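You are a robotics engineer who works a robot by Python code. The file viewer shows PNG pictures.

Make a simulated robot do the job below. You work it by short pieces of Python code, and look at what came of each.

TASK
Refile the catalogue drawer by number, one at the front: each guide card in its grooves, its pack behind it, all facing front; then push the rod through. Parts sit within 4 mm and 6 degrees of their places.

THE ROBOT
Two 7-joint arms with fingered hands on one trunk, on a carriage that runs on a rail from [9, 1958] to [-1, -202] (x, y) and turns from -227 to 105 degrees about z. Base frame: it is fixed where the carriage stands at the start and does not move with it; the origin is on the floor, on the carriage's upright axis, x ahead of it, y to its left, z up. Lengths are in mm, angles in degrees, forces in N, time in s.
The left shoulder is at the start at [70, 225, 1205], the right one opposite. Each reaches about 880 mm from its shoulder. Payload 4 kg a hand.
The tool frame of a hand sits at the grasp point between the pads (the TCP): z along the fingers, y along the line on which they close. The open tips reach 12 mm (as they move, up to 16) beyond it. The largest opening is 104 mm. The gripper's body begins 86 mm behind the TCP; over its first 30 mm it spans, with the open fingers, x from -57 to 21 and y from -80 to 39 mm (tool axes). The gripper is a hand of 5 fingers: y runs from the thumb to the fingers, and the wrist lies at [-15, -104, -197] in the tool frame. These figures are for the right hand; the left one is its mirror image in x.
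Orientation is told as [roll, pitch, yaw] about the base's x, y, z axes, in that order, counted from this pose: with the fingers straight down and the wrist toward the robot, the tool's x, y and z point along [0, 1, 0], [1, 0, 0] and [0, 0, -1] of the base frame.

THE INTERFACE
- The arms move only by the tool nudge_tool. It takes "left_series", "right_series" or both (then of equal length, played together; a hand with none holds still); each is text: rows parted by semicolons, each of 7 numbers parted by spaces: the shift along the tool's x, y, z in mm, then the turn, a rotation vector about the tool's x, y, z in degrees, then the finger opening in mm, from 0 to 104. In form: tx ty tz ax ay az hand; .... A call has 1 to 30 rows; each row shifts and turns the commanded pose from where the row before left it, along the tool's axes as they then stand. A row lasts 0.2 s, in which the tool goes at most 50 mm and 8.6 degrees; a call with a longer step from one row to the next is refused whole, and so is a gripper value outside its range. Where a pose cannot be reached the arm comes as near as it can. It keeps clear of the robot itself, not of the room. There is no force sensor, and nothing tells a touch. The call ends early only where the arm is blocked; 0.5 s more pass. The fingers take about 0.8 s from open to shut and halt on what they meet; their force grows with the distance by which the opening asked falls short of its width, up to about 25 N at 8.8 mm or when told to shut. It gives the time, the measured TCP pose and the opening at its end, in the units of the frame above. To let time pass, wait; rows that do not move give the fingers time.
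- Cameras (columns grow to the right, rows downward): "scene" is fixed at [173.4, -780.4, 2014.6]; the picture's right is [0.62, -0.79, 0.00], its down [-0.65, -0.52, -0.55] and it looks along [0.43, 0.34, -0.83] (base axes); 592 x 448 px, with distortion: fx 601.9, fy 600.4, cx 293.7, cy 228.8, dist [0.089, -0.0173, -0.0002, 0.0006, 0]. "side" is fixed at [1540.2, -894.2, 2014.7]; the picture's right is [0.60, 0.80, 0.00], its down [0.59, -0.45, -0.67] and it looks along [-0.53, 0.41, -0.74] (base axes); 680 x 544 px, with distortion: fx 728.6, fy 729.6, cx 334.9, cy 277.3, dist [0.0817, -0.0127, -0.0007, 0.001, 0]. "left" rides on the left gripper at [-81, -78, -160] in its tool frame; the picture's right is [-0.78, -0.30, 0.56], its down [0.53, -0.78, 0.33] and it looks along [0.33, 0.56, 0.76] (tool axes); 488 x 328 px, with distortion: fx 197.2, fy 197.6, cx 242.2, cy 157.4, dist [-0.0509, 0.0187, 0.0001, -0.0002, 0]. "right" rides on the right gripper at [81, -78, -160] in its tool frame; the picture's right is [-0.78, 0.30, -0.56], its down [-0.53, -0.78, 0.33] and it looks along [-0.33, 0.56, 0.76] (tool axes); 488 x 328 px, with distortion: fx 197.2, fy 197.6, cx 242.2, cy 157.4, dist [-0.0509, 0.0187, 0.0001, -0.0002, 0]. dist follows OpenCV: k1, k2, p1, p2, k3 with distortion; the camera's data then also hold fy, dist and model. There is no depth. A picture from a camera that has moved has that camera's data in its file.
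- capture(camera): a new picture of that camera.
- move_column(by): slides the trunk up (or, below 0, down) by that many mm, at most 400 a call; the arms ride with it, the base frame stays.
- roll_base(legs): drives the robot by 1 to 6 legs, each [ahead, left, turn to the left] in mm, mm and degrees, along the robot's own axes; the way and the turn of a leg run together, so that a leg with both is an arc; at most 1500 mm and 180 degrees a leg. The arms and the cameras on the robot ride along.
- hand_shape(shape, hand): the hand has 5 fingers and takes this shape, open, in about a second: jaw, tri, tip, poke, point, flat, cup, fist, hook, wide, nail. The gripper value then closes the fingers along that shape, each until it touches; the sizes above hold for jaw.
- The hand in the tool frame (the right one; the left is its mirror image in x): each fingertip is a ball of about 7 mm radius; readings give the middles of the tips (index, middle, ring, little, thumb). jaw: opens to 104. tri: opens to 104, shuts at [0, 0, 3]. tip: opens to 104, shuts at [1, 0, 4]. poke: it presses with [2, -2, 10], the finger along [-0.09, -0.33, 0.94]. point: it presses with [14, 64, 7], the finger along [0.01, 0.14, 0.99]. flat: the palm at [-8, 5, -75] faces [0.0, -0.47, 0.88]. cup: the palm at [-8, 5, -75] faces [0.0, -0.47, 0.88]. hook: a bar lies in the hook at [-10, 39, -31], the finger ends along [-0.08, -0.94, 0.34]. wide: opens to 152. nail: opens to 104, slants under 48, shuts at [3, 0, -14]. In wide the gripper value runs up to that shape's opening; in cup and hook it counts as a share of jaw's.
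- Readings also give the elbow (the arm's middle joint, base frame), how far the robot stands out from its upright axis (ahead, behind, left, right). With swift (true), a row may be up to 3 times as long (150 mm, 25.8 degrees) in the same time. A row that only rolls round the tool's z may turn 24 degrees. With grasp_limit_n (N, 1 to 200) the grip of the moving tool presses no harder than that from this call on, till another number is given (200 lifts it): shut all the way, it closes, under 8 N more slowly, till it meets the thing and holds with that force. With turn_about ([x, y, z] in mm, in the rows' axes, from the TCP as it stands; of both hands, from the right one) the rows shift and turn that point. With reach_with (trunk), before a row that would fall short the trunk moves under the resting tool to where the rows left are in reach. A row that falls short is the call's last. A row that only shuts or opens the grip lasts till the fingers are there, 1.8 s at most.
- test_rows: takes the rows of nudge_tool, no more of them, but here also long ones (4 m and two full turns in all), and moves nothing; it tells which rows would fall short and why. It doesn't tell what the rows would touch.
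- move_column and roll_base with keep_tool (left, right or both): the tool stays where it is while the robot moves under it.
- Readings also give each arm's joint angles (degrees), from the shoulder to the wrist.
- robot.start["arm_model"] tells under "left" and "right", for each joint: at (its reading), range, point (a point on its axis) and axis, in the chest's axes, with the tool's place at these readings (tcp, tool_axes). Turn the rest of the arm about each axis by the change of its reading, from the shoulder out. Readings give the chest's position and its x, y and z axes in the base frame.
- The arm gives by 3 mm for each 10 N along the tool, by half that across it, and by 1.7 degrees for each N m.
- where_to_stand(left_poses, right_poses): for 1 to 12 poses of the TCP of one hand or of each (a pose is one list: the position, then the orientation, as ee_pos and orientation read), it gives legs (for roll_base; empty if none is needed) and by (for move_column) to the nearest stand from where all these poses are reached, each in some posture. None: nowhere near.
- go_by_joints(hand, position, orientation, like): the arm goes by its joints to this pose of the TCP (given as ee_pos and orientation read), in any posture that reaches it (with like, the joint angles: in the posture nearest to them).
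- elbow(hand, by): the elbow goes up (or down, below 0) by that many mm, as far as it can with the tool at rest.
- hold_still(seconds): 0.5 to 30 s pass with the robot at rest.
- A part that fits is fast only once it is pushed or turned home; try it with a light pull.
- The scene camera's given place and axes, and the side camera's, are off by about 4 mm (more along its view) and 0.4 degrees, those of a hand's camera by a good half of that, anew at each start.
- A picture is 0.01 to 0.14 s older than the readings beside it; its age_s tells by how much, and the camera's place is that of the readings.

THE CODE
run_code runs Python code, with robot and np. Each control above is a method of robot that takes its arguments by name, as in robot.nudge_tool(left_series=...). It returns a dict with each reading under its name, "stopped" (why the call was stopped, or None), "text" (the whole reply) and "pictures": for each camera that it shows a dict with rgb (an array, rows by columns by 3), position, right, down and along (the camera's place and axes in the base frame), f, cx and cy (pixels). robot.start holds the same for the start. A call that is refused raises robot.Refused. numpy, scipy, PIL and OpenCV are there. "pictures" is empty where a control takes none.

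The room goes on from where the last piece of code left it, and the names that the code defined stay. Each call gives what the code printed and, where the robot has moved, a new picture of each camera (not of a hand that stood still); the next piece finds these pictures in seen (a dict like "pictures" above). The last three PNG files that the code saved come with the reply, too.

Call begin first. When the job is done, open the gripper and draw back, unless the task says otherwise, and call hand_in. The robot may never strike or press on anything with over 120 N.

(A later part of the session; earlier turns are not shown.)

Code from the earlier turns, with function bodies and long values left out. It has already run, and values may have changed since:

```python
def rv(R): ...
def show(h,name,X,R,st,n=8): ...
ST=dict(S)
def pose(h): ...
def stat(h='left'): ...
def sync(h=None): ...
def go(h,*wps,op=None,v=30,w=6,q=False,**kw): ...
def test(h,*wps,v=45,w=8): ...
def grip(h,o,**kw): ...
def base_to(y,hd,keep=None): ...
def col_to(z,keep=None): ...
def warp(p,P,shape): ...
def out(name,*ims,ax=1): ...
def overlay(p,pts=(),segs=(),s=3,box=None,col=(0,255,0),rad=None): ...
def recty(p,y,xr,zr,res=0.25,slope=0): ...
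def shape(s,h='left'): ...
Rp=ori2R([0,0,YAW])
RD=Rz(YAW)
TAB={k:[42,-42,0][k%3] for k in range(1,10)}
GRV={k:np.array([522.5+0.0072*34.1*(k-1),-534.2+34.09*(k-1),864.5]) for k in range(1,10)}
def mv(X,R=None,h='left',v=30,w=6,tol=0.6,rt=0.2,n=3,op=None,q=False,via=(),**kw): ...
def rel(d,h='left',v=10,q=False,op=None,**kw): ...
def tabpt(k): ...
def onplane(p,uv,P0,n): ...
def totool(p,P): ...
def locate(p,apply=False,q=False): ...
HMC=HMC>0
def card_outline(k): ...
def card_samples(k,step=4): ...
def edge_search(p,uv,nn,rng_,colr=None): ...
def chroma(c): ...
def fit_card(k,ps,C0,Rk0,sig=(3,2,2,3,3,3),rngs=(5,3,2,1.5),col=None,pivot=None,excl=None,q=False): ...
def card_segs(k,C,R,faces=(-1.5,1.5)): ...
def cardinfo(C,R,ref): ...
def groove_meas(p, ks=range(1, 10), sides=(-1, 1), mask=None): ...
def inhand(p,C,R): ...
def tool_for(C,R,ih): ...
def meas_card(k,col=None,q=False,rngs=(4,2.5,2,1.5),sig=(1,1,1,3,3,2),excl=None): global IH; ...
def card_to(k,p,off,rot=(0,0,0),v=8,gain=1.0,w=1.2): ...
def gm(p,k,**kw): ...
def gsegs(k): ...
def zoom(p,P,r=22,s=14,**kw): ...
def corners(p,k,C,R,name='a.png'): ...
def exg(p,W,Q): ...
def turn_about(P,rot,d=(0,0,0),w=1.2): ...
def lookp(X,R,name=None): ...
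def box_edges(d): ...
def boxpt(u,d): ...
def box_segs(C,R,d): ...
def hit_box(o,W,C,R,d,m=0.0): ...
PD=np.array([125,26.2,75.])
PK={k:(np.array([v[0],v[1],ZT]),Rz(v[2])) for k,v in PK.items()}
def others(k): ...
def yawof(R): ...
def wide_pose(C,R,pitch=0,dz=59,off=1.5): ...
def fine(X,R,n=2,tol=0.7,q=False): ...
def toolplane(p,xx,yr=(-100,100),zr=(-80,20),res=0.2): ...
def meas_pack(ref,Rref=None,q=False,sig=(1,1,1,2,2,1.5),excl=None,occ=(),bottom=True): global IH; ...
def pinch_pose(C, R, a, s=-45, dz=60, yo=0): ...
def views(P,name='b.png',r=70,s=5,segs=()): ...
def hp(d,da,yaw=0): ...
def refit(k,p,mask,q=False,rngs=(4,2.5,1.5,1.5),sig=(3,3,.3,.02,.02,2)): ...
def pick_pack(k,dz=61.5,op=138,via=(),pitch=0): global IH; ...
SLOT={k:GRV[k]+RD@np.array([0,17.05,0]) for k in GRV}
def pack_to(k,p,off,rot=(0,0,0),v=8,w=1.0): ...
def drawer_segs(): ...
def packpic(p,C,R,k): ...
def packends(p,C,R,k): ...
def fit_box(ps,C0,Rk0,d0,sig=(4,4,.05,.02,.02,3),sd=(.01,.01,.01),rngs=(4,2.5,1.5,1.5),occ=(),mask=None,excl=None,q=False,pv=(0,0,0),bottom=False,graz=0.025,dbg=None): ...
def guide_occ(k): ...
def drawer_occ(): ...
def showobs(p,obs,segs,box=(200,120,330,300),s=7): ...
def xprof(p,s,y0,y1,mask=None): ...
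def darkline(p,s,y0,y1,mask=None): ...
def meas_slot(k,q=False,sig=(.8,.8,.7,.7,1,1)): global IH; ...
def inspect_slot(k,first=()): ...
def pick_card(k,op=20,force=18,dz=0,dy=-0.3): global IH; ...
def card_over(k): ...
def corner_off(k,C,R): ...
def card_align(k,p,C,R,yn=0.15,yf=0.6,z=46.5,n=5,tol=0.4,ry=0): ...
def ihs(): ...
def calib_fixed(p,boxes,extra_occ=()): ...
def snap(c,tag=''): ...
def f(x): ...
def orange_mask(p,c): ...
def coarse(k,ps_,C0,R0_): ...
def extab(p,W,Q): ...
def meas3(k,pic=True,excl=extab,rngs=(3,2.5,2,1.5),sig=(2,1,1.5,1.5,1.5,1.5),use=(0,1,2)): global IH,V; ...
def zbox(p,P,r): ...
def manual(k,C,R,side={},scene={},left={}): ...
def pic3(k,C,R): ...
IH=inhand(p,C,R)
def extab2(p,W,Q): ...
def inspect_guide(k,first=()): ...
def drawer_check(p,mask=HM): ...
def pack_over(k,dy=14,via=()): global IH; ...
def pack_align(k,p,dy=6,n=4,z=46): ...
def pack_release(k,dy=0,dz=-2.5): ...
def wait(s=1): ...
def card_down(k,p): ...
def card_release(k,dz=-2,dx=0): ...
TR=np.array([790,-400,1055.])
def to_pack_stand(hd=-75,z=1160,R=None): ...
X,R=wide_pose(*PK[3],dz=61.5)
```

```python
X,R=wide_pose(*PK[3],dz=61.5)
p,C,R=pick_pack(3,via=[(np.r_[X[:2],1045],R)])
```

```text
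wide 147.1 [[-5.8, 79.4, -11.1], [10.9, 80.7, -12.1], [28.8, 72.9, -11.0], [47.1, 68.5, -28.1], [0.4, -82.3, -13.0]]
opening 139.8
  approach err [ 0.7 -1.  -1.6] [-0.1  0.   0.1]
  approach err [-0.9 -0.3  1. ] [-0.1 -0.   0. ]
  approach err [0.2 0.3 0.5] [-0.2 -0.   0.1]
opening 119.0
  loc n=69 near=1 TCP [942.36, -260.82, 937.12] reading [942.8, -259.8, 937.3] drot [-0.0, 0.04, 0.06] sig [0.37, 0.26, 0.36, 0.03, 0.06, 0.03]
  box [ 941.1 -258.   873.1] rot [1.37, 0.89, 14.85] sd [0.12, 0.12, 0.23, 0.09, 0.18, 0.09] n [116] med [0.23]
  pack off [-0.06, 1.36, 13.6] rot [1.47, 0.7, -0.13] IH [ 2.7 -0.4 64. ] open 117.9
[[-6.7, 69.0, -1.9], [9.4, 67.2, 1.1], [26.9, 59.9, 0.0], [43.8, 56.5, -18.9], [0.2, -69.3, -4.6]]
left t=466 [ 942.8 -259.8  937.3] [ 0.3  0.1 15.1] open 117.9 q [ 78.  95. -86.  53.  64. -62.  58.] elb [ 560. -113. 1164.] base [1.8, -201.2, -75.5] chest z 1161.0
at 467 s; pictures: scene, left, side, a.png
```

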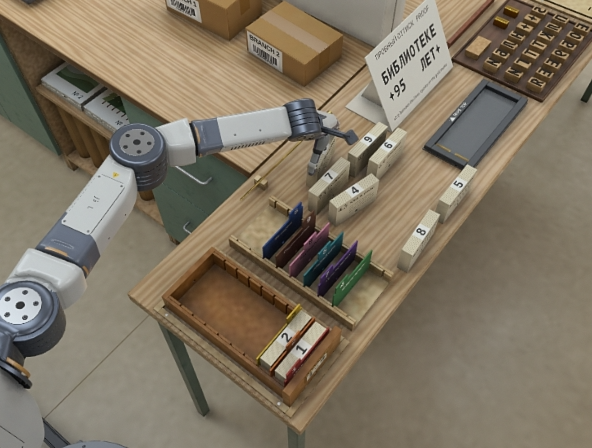

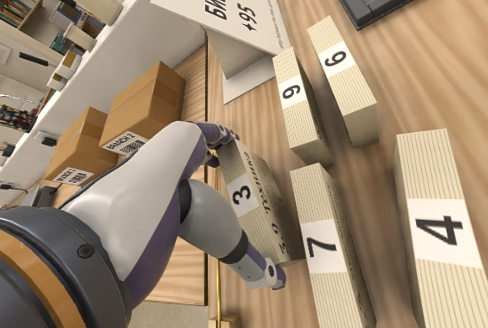

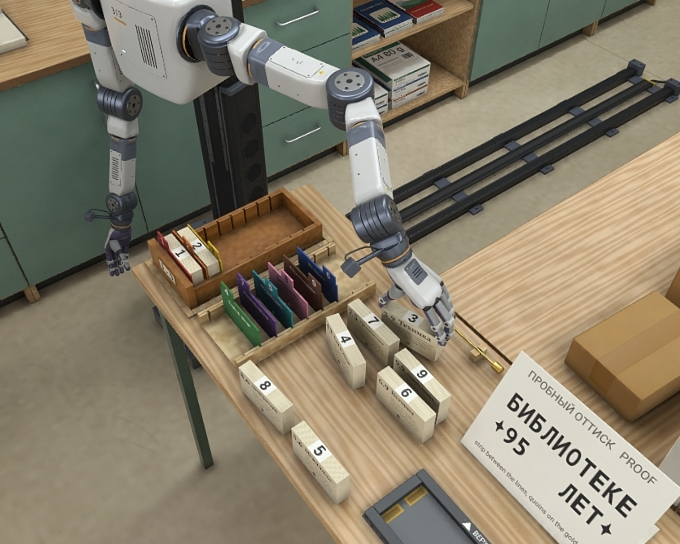

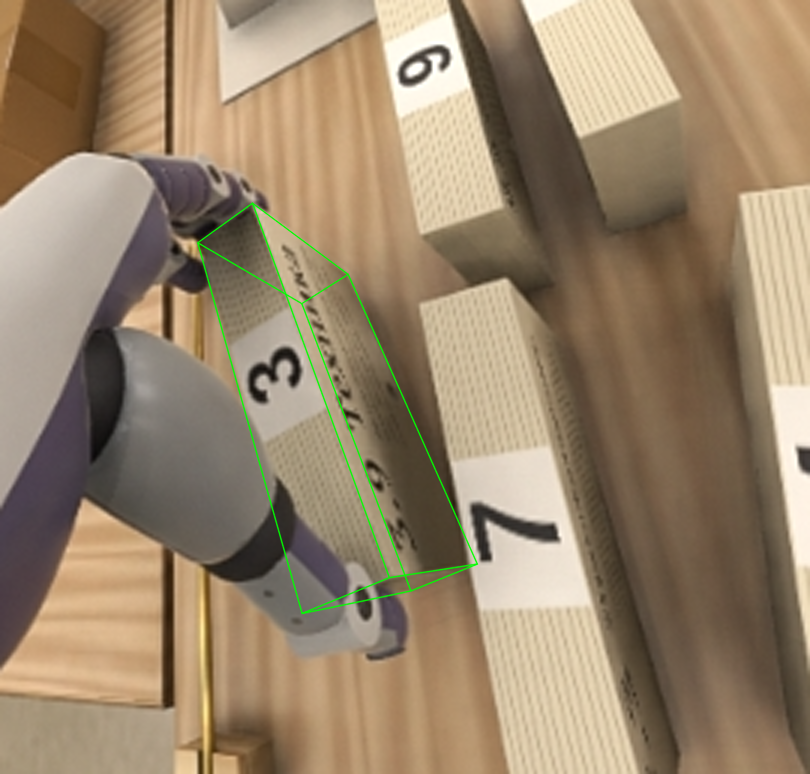

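```python
def to_drawer_stand(hd=-46,z=1260,R=None):
    sync('left');X,R_=pose('left')
    r=go('left',(np.r_[X[:2],1055],R_,15),(TR,Rp if R is None else R),v=22,w=6,q=True)
    if r.get('stopped') or np.linalg.norm(pose('left')[0]-TR)>6: stat();raise RuntimeError('transit')
    col_to(z,keep='left');base_to(-200,hd,keep='left')
to_drawer_stand()
p,C,R=pack_over(3)
p,C,R=pack_align(3,p)
out('a.png',showobs(p,p['obs'],box_segs(C,R,PD),box=(190,110,340,310),s=5))
```

```text
left t=473 [ 790.  -397.7 1052.7] [-0.2 -0.1 -0.5] open 119.1 q [ 86. 100. -88.  94.  55. -75.  75.] elb [ 552.  -90. 1260.] base [1.8, -201.2, -75.5] chest z 1260.8
[]
left t=477 [ 788.3 -397.4 1053.1] [-0.1  0.1 -0.5] open 118.6 q [ 87.  49. -86.  72.  53. -78.  72.] elb [ 552.  -92. 1250.] base [-1.0, -196.1, -45.7] chest z 1260.8
  TCP [ 525.3 -437.5  983.7] dl [70.1, 70.0, 70.3] pack off [ 0.9 13.2 55.3] rot [0.7 0.2 0.2] IH [ 2.7 -2.1 63.8] open 118.8 n 121
left t=483 [ 524.5 -438.2  984. ] [-1.  -0.9 -0.2] open 118.8 q [  78.   43.  -90.  114.   44. -102.  115.] elb [ 542. -126. 1207.] base [-1.0, -196.1, -45.7] chest z 1260.8
  TCP [ 524.4 -443.4  973.8] dl [69.5, 69.5, 69.6] pack off [-0.2  6.  45.3] rot [-0.6  0.1  0.2] IH [ 2.  -2.2 64. ] open 118.7 n 84
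at 485 s; pictures: scene, right, left, side, a.png
```

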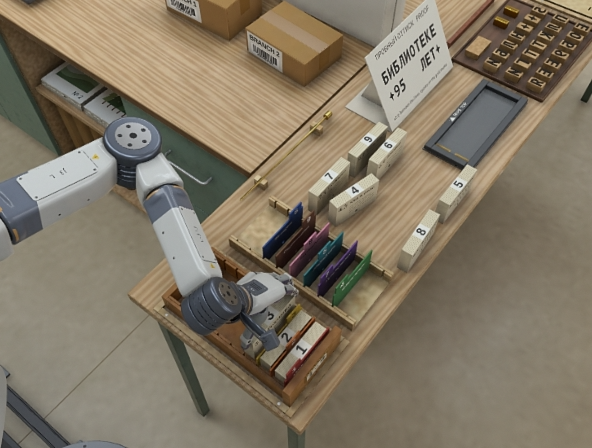

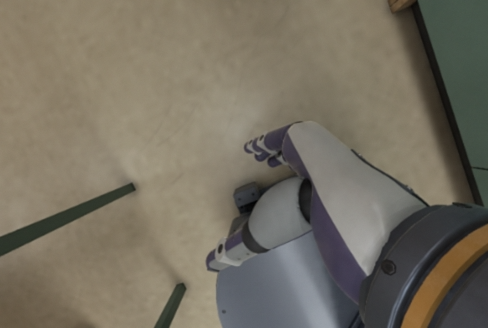

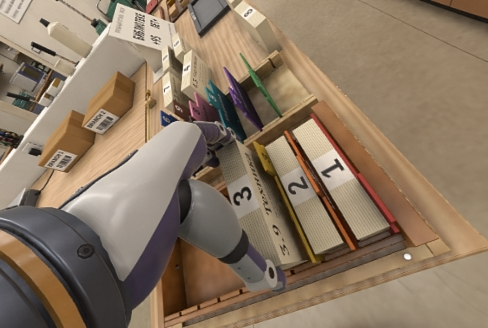

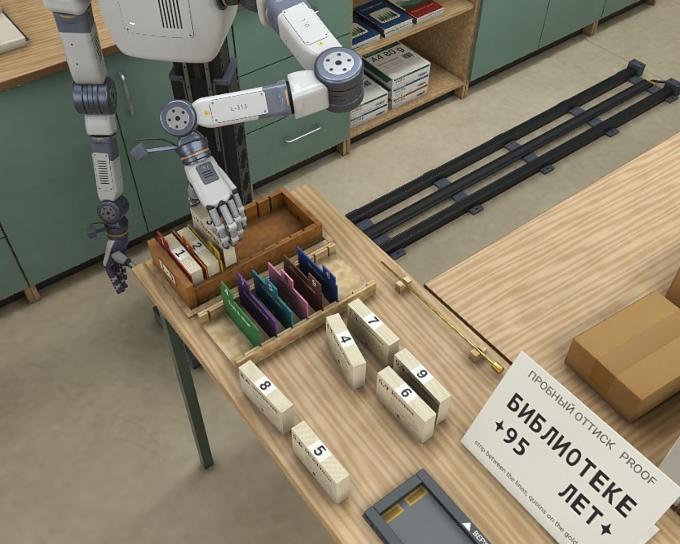

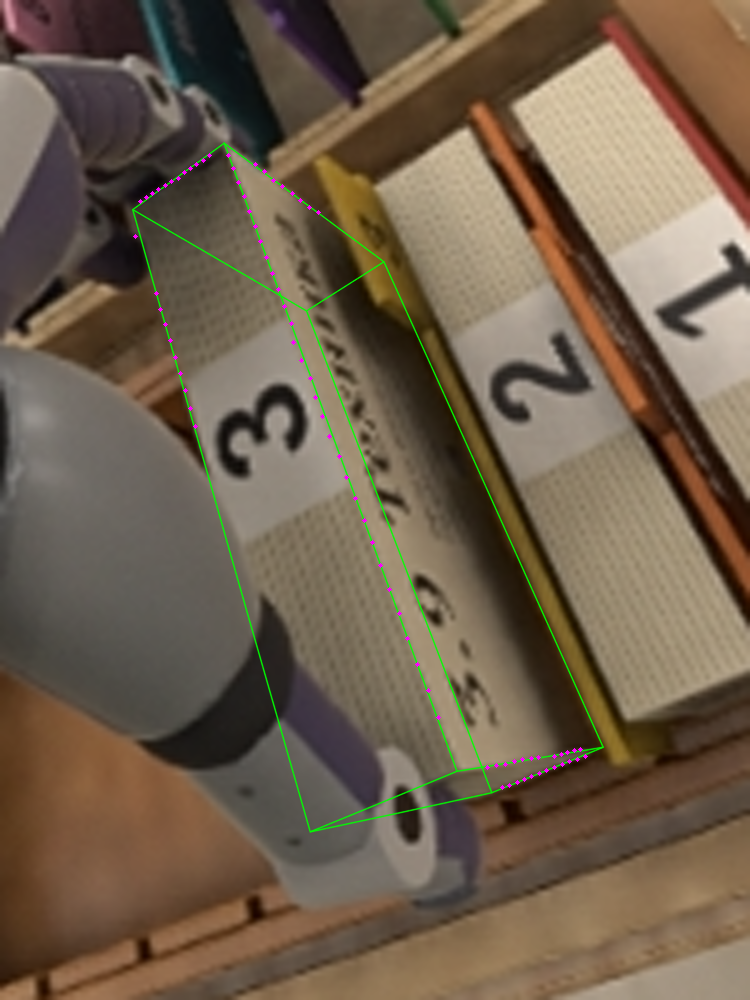

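```python
def pack_down(k,p,dy=6,dy2=4,dyf=-0.5):
    global IH
    IH0=IH
    pack_to(k,p,[0,dy,37],v=3);p,C,R=meas_slot(k)
    if abs(IH[0][2]-IH0[0][2])>1.5 or (RD.T@(C-SLOT[k]))[2]>40.5 or abs(np.degrees(rv(RD.T@R))[1])>1.5: raise RuntimeError('on rib?')
    IH=IH0;pack_to(k,p,[0,dy2,5],v=6);p,C,R=meas_slot(k)
    if abs(IH[0][2]-IH0[0][2])>2.5: raise RuntimeError('slipped?')
    IH=IH0;pack_to(k,p,[0,dyf,2.5],v=3);p,C,R=meas_slot(k)
    C2=p['X']+p['R']@IH0[0];print('  by first grip',(RD.T@(C2-SLOT[k])).round(1))
    out('a.png',showobs(p,p['obs'],box_segs(C,R,PD),box=(190,110,340,310),s=5));return p,C,R
p,C,R=pack_down(3,p)
```

```text
TCP [ 524.8 -444.7  967. ] dl [69.7, 69.6, 69.8] pack off [ 0.5  4.9 38.4] rot [-0.4 -0.2  0.1] IH [ 1.8 -2.2 64. ] open 118.7 n 77
  TCP [ 523.4 -446.4  930.9] dl [67.0, 69.4, 69.5] pack off [-0.7  3.9  2.3] rot [ 0.6 -0.4 -0. ] IH [ 2.4 -1.9 64.1] open 118.7 n 40
  TCP [ 524.3 -449.4  931.8] dl [67.8, 70.0, 70.2] pack off [-0.1  1.   3.3] rot [ 0.7  0.  -0. ] IH [ 2.1 -1.9 64. ] open 118.7 n 38
  by first grip [-0.3  1.   3.3]
at 491 s; pictures: scene, left, side, a.png
```

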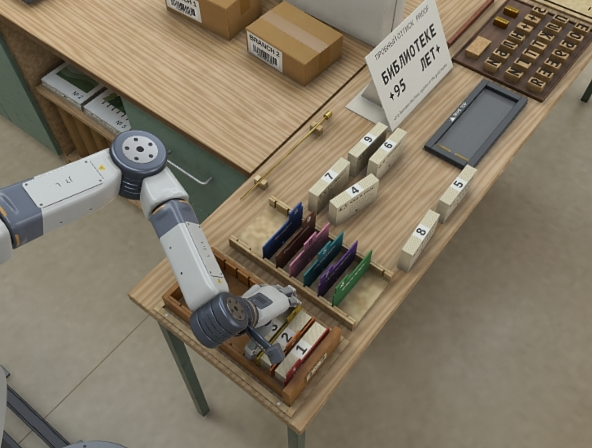

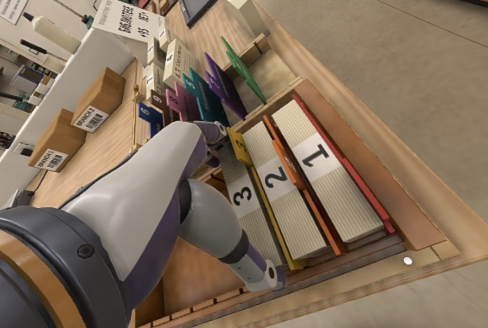

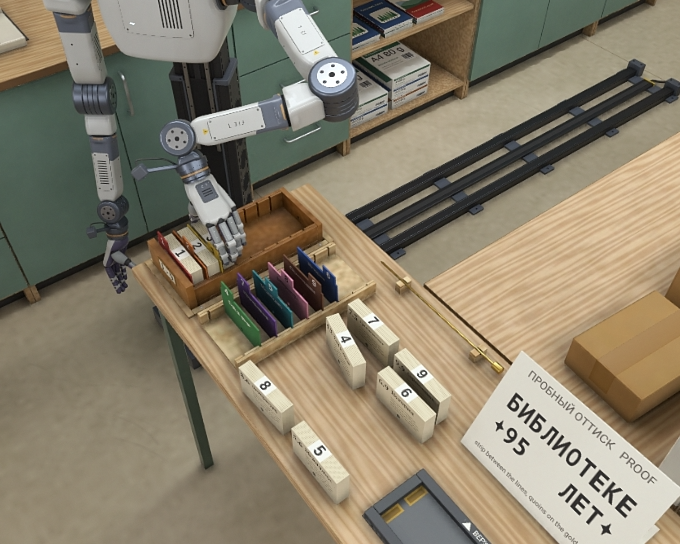

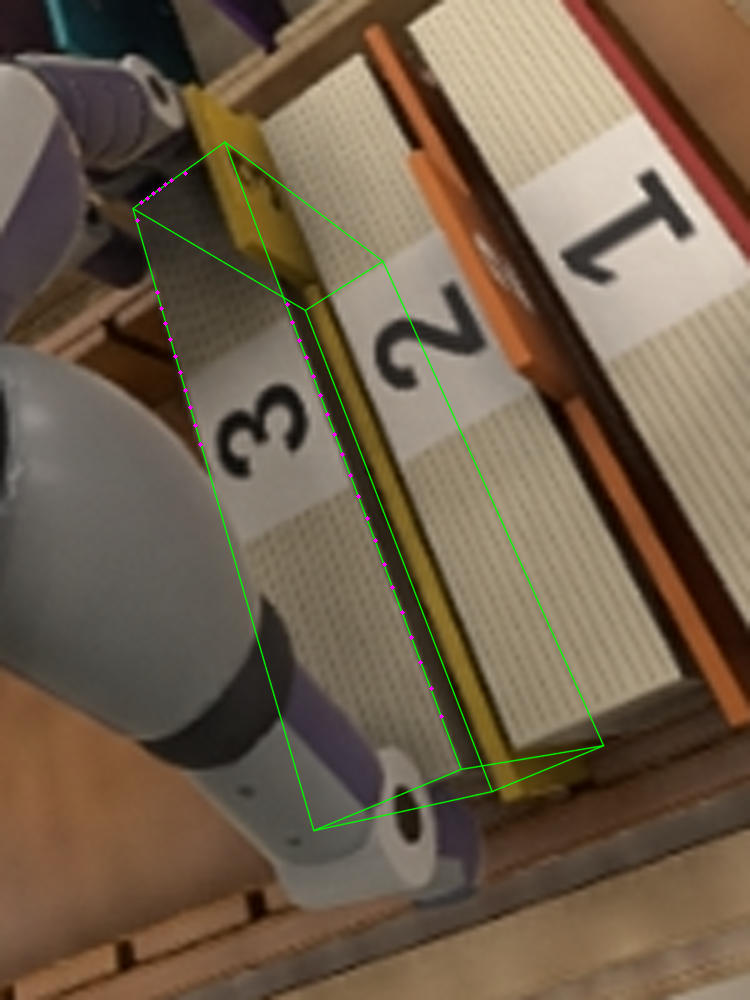

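```python
p,C,R=pack_release(3,dy=-0.4,dz=-3.5);PK[3]=(C,R)
```

```text
opening 128.5
opening 140.7
tri 102.0 [[-9.4, 59.3, 2.7], [9.3, 59.5, 4.0], [25.1, -7.7, -50.5], [37.0, -7.8, -56.4], [-1.8, -60.1, 1.1]]
opening 17.3
  loc n=191 near=29 TCP [594.8, -459.66, 1006.19] reading [594.2, -459.6, 1007.0] drot [0.05, 0.08, 0.01] sig [0.15, 0.14, 0.27, 0.02, 0.01, 0.01]
  box [ 523.6 -449.   865.5] rot [-0.06, 0.08, -0.28] sd [0.15, 0.07, 0.23, 0.06, 0.15, 0.06] n [112] med [0.09]
pack 3 off [0.53, 0.22, 0.98] rot [-0.06, 0.08, 0.1]
  grooves {(-1, 4): -0.45, (-1, 5): -0.3, (-1, 6): -0.25, (1, 4): -0.5, (1, 5): -0.55, (1, 6): -0.3}
at 506 s; pictures: scene, left, side, a.png
```

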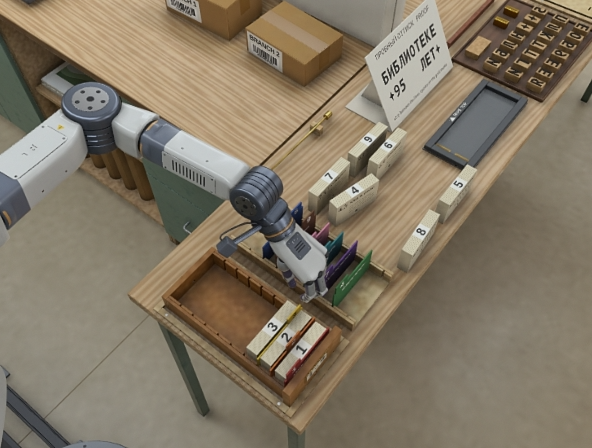

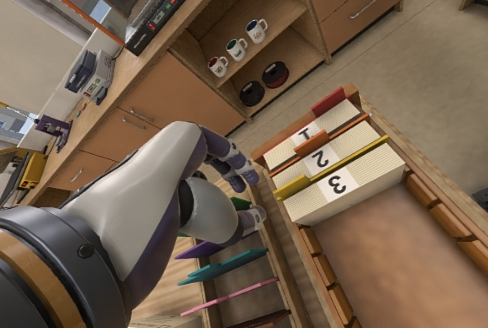

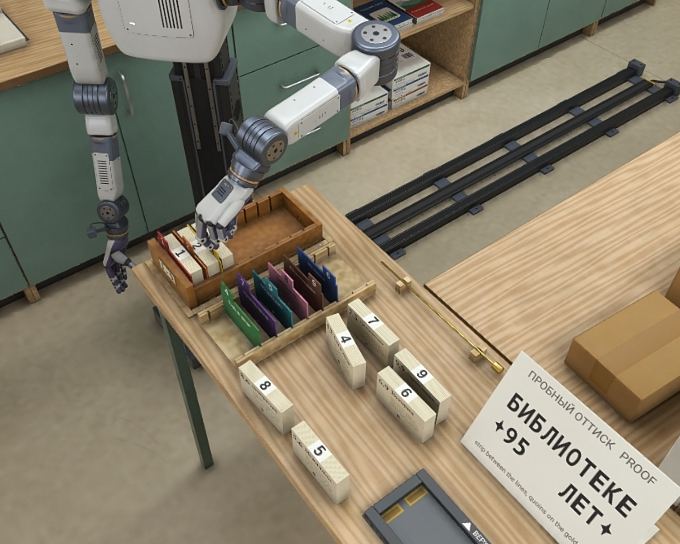

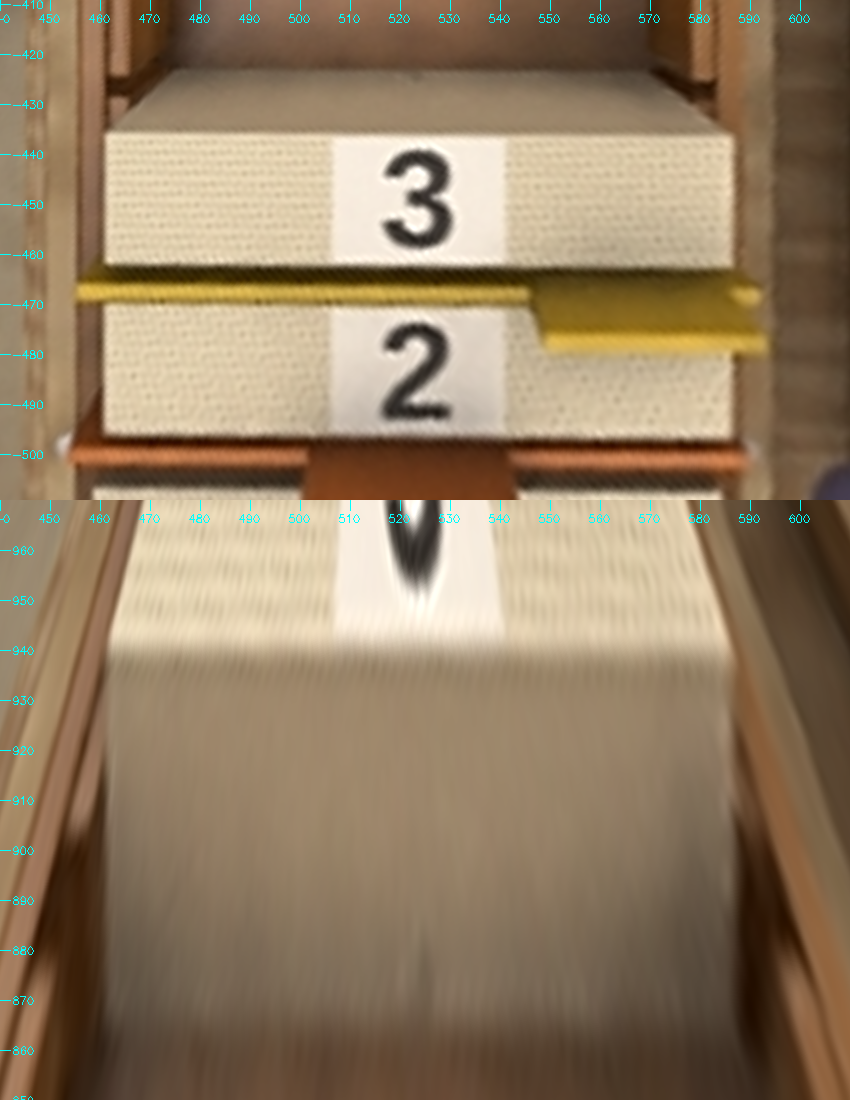

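```python
p,C,R=pick_card(4,op=14,force=10,dz=1)
```

```text
opening 13.2
left t=515 [ 674.4 -502.2  958.5] [  0.2   0.  -90.4] open 12.9 q [ 77.  44. -86.  65. 102. -49. -32.] elb [ 543. -117. 1204.] base [-1.0, -196.1, -45.7] chest z 1259.9
   vis err [-0.  -0.2  0. ] [0.17, -0.2, -0.06]
opening 0.0
0.0 [[-8.0, 5.4, 3.6], [8.7, 4.6, 3.6], [24.6, -5.2, -66.3], [37.2, -5.1, -71.4], [0.7, -7.6, 3.6]]
  loc n=202 near=21 TCP [674.51, -503.42, 997.6] reading [674.6, -503.8, 997.9] drot [0.15, 0.03, -0.02] sig [0.17, 0.17, 0.39, 0.02, 0.01, 0.01]
  card 4 x [0.7, 0.9, 0.2, -0.23, -0.82, -0.51] sd [0.28, 0.32, 0.6, 0.17, 0.22, 0.08] n [77] med [0.05]
  near corner [125.21, -65.28, 43.4] far corner [260.17, -66.26, 40.58] rot [2.26, 1.19, -0.44]
at 520 s; pictures: scene, left, side, a.png
```

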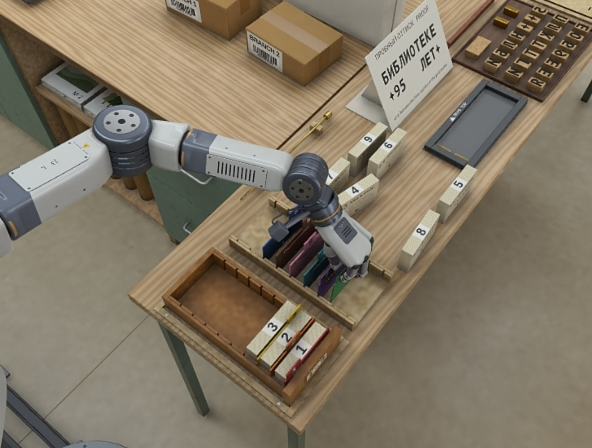

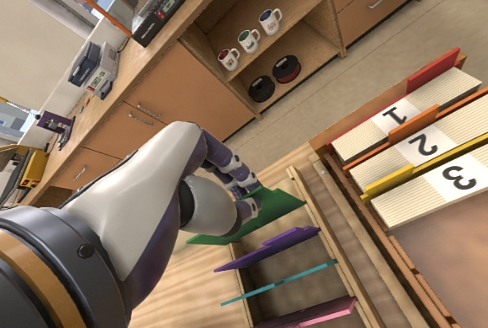

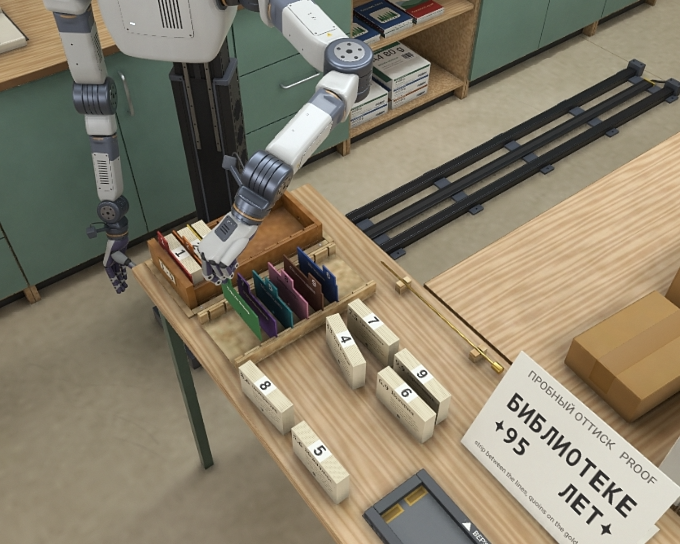

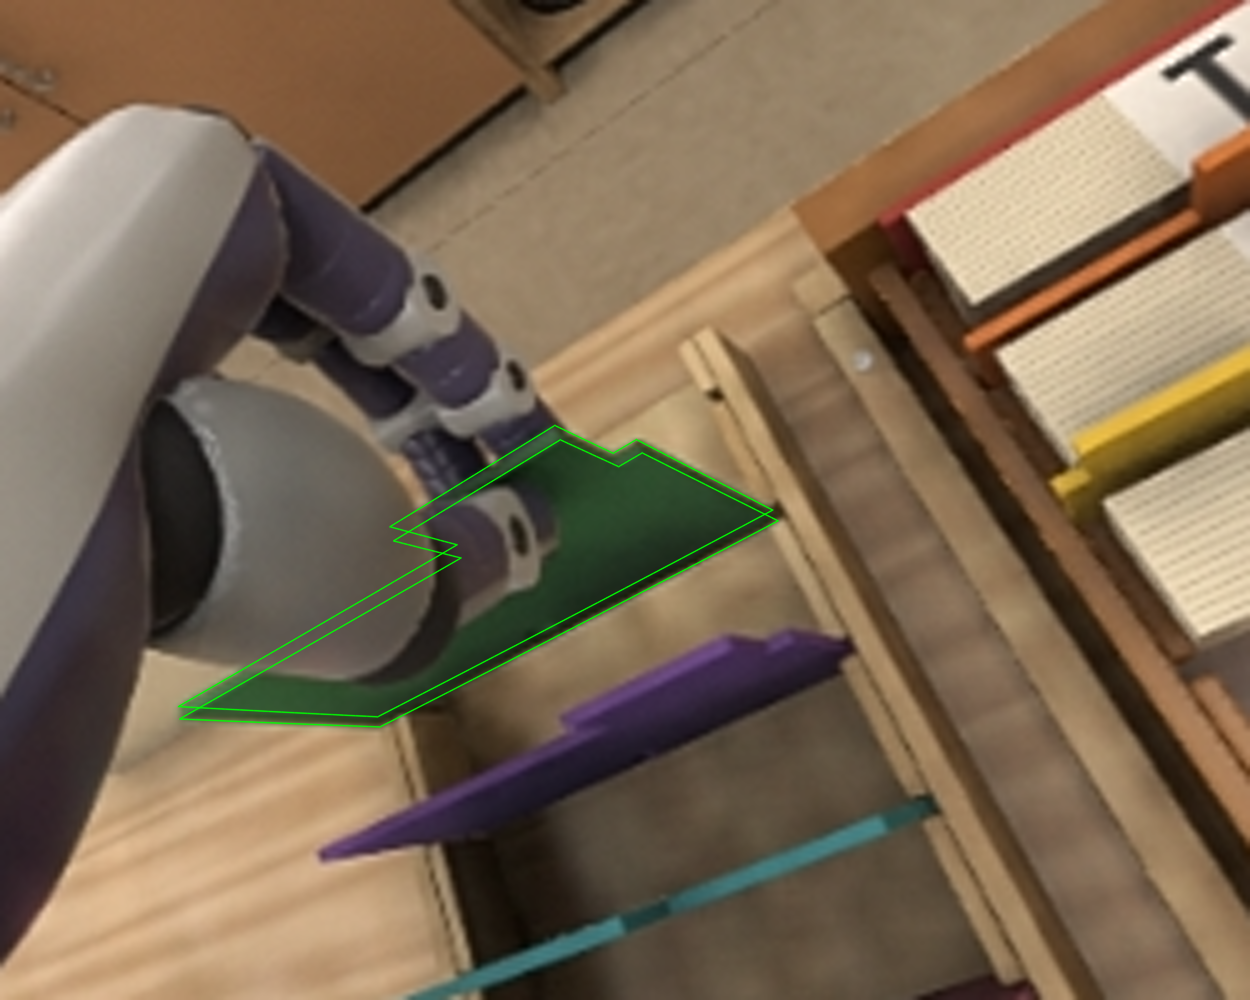

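```python
p,C,R=card_over(4)
p,C,R=card_align(4,p,C,R,yn=0.0,yf=0.3);corners(p,4,C,R);stat()
```

```text
near corner [-72.02, 16.14, 53.25] far corner [62.91, 15.55, 49.23] rot [3.41, 1.7, -0.3]
  near corner [-67.57, -0.11, 47.25] far corner [67.43, 0.51, 47.8] rot [-0.31, -0.23, 0.26]
  grooves {(-1, 4): -1.0, (-1, 5): -0.75, (-1, 6): -0.65, (-1, 7): -0.2, (1, 5): -0.75, (1, 6): -0.5}
left t=528 [ 481.7 -433.3 1003. ] [  3.3  -5.5 -89.9] open 0.0 q [ 81.  65. -93. 122.  64. -43.  20.] elb [ 539.    0. 1231.] base [-1.0, -196.1, -45.7] chest z 1259.9
at 528 s; pictures: scene, left, side, a.png
```

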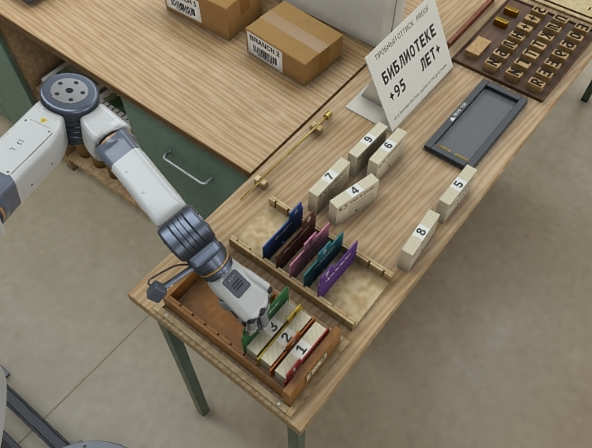

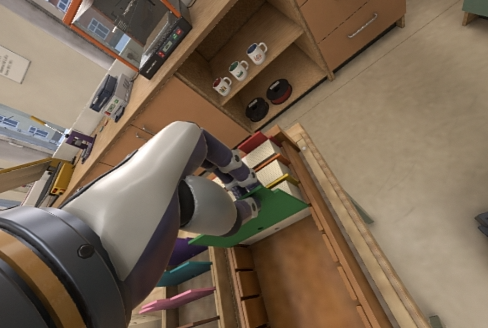

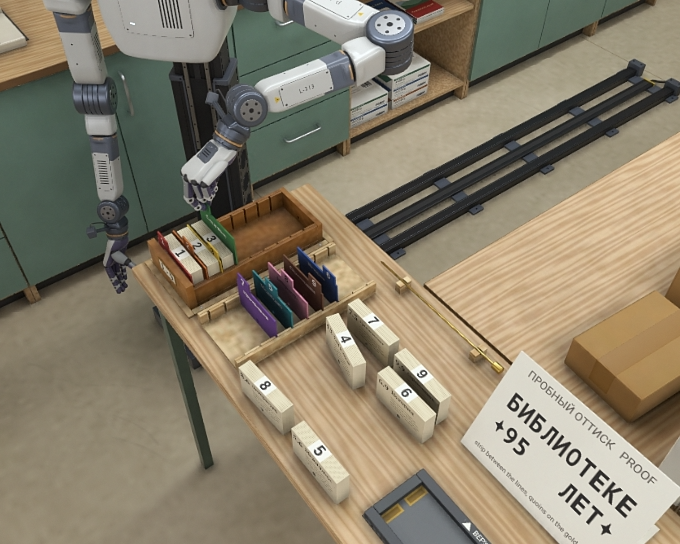

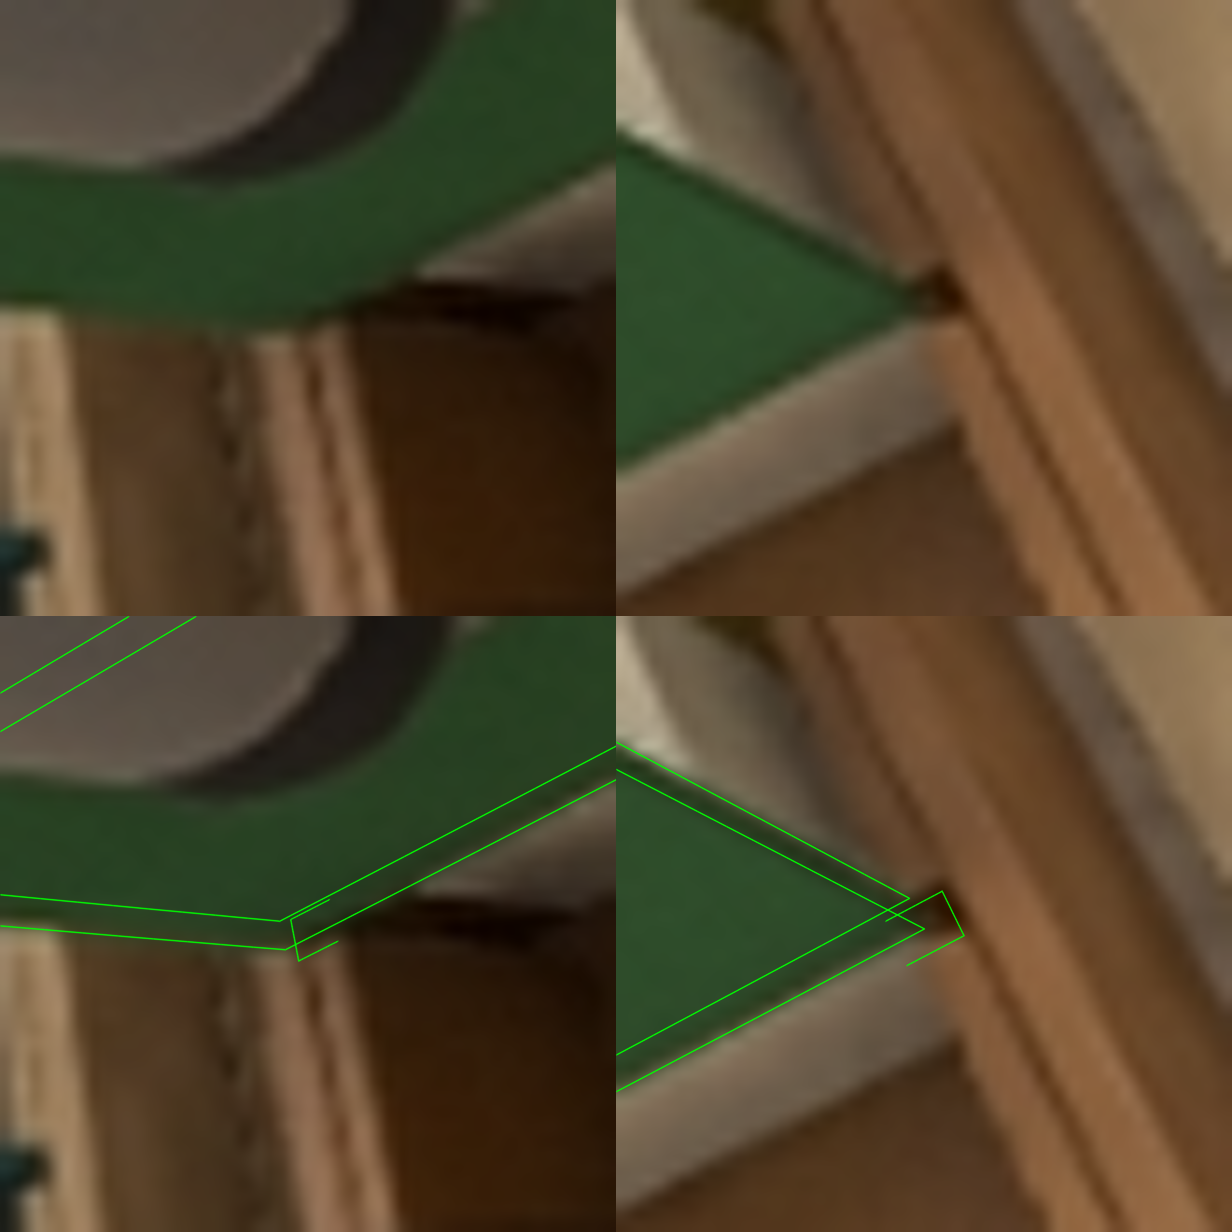

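```python
rel([0,-0.45,-1.5],v=2.5,q=True);rel([0,0,-6.3],v=2.5,q=True);wait(1);IH_=IH;p,C,R=meas_card(4,q=True,excl=exg,rngs=(3,2,1.5,1.2));corners(p,4,C,R);print(IH_[0],IH[0],ST['left_fingertips'])
```

```text
near corner [-61.97, -1.51, 38.17] far corner [72.79, -0.13, 46.12] rot [-0.68, -3.38, 0.57]
[37.9 -8.9 92.2] [42.6 -8.5 89.8] [[-8.0, 5.4, 3.6], [8.7, 4.6, 3.6], [24.6, -5.2, -66.3], [37.2, -5.1, -71.4], [0.7, -7.6, 3.6]]
at 531 s; pictures: scene, left, side, a.png
```

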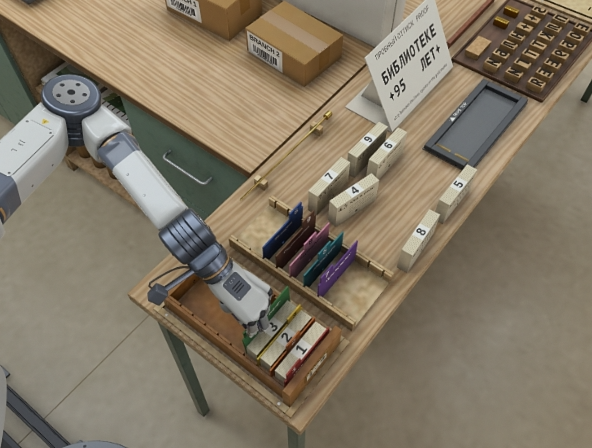

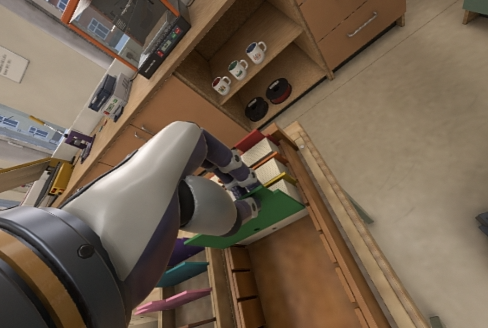

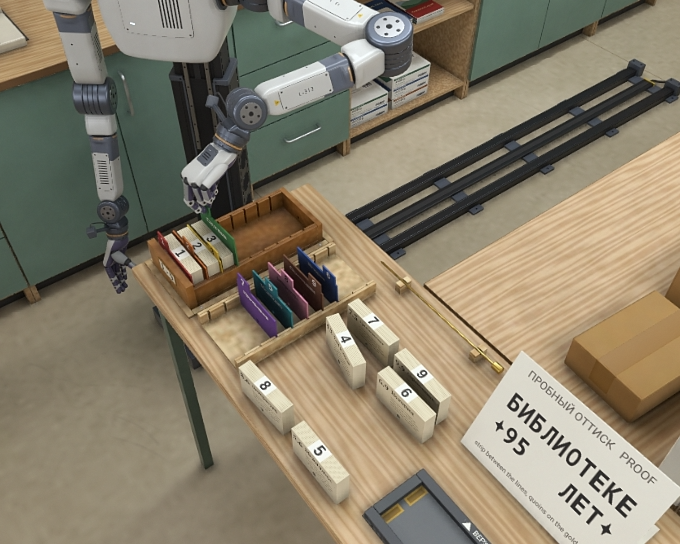

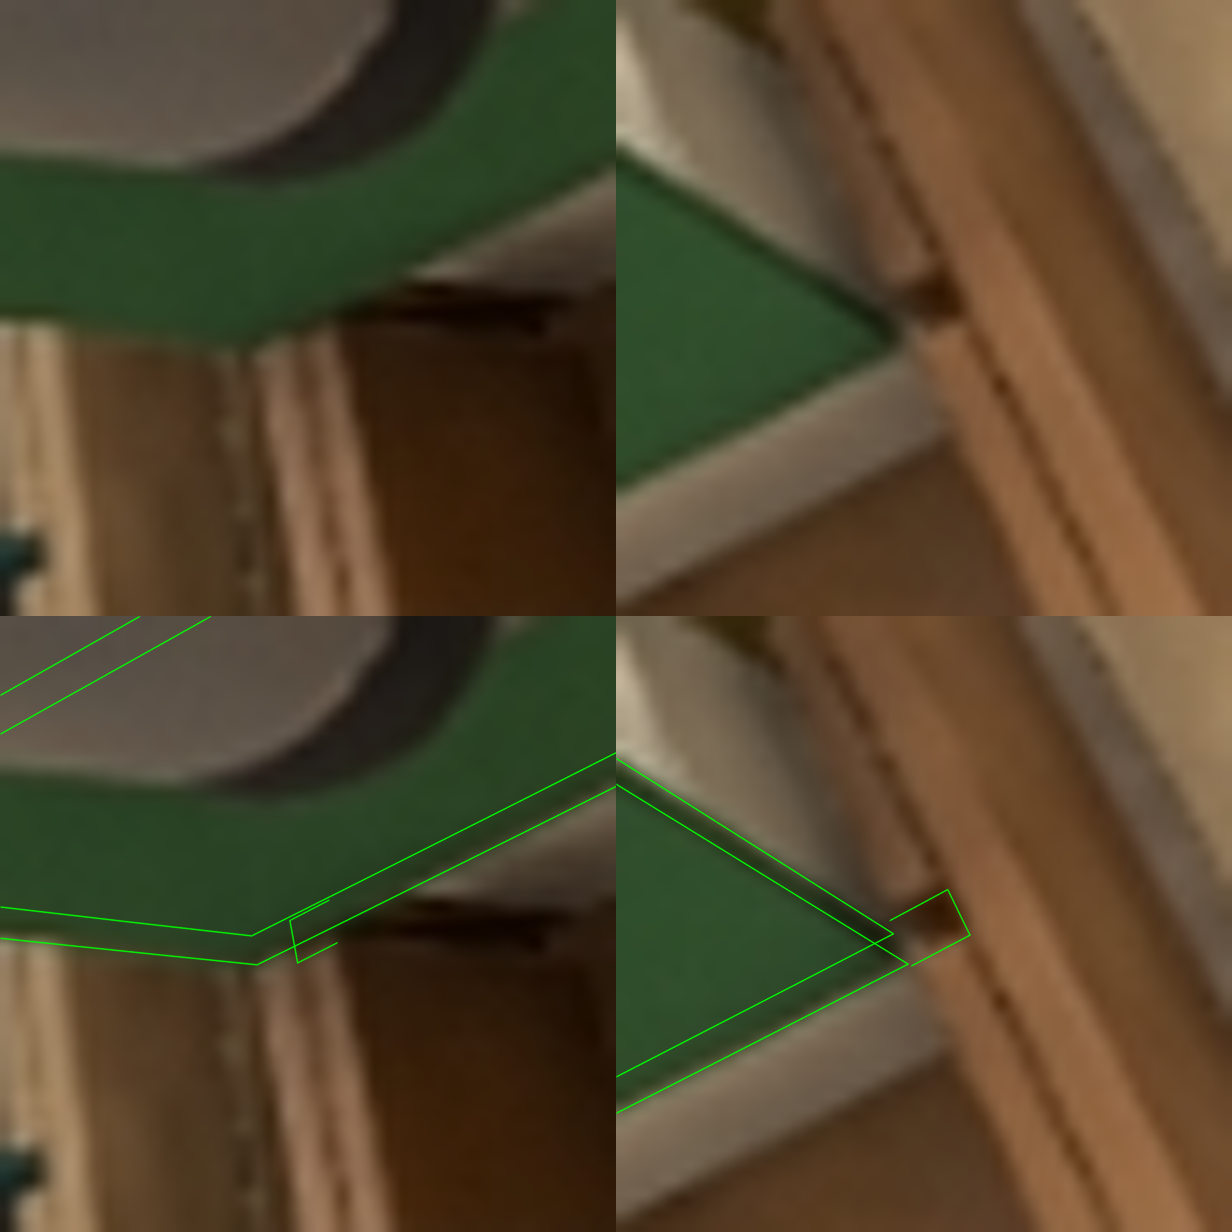

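```python
drawer_check(p,HMC)
views(GRV[4]+[0,0,50],r=45,s=8,segs=card_segs(4,C,R))
```

```text
dark [[69.3, 69.4, 69.3], [69.3, 69.3, None]]
{(-1, 3): -0.65, (-1, 4): -0.8, (-1, 5): -0.75, (-1, 6): -0.75, (-1, 7): -0.55, (1, 5): -0.7, (1, 6): -0.7}
at 531 s; pictures: b.png
```

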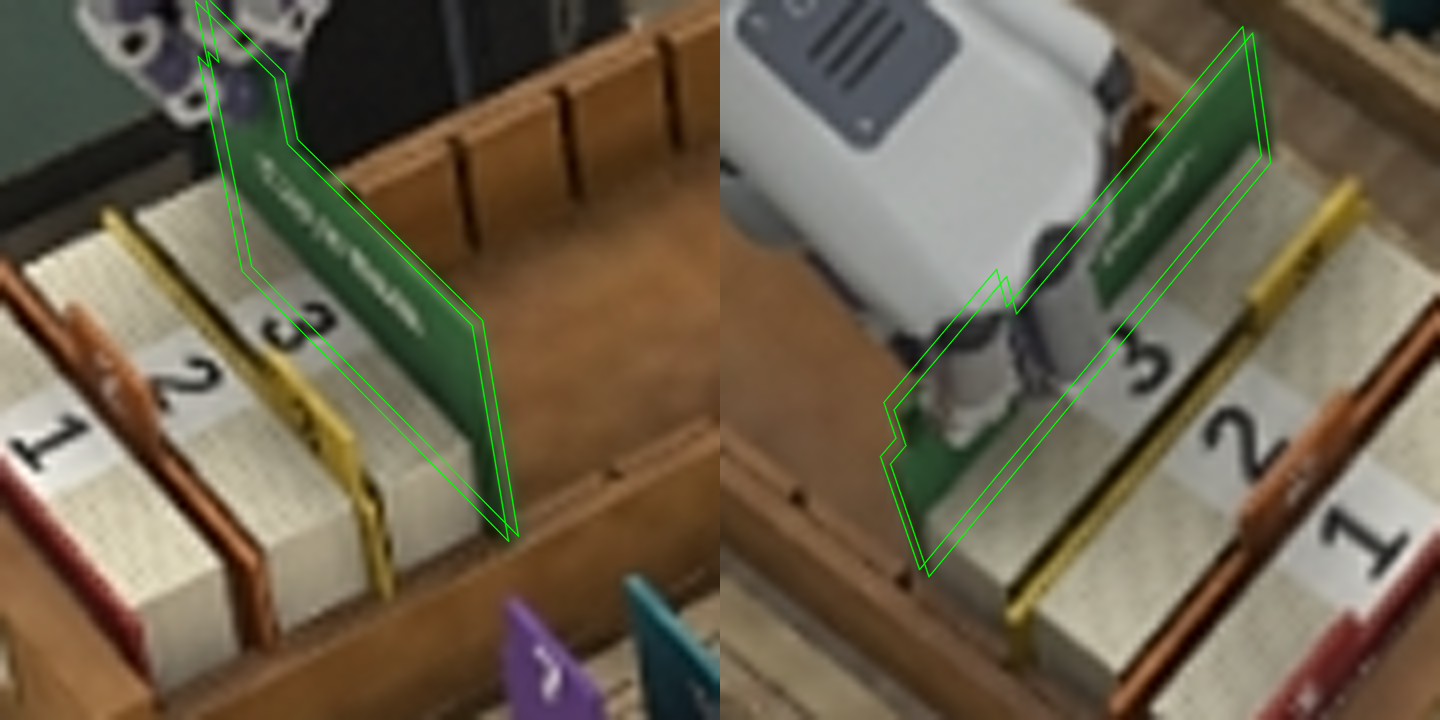

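```python
def mkex3(k):
    def ex(p,W,Q):
        if p['cam']=='left': return exg(p,W,Q)
        hand=(np.abs(Q[:,0]-TAB[k])<(26 if p['cam']=='side' else 30))&(Q[:,2]>50)
        if p['cam']=='scene': hand|=(Q[:,0]>TAB[k])&(Q[:,0]<TAB[k]+62)&(Q[:,2]>50)
        vis=(W[:,2]>946)|((Q[:,0]>66)&(W[:,2]>914)&(p['cam']=='side'))
        return hand|~vis
    return ex
IHk=IH
for use in [(0,),(0,1,2),(1,2)]:
    IH=IHk;p,C,R=meas3(4,pic=(use==(0,1,2)),excl=mkex3(4),use=use,rngs=(2,1.5,1.5,1.2),sig=(2,1,3,1.5,1.5,1.5))
IH=IHk
```

```text
card 4 x [-0.09, 0.09, 0.2, -0.01, -0.04, 0.01] sd [0.31, 0.41, 0.7, 0.19, 0.24, 0.11] n [71] med [0.06]
  near corner [-62.23, -1.45, 38.38] far corner [72.52, -0.04, 46.42] rot [-0.69, -3.42, 0.58]
[[-8.0, 5.4, 3.6], [8.7, 4.6, 3.6]] [0.7, -7.6, 3.6]
  card 4 x [0.62, -0.91, -1.05, 0.28, 0.01, 0.15] sd [0.15, 0.17, 0.45, 0.16, 0.22, 0.08] n [71, 25, 19] med [0.09, 0.11, 0.35]
  near corner [-61.36, -2.13, 37.02] far corner [73.4, -0.43, 44.93] rot [-0.4, -3.36, 0.71]
[[-8.0, 5.4, 3.6], [8.7, 4.6, 3.6]] [0.7, -7.6, 3.6]
  card 4 x [0.02, -0.89, -0.61, -1.56, -0.42, -0.4] sd [0.38, 0.55, 1.1, 0.45, 0.59, 0.27] n [37, 19] med [0.12, 0.11]
  near corner [-61.62, -4.32, 37.58] far corner [73.08, -3.62, 46.44] rot [-2.27, -3.77, 0.22]
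[[-8.0, 5.4, 3.6], [8.7, 4.6, 3.6]] [0.7, -7.6, 3.6]
at 531 s; pictures: a.png, b.png
```

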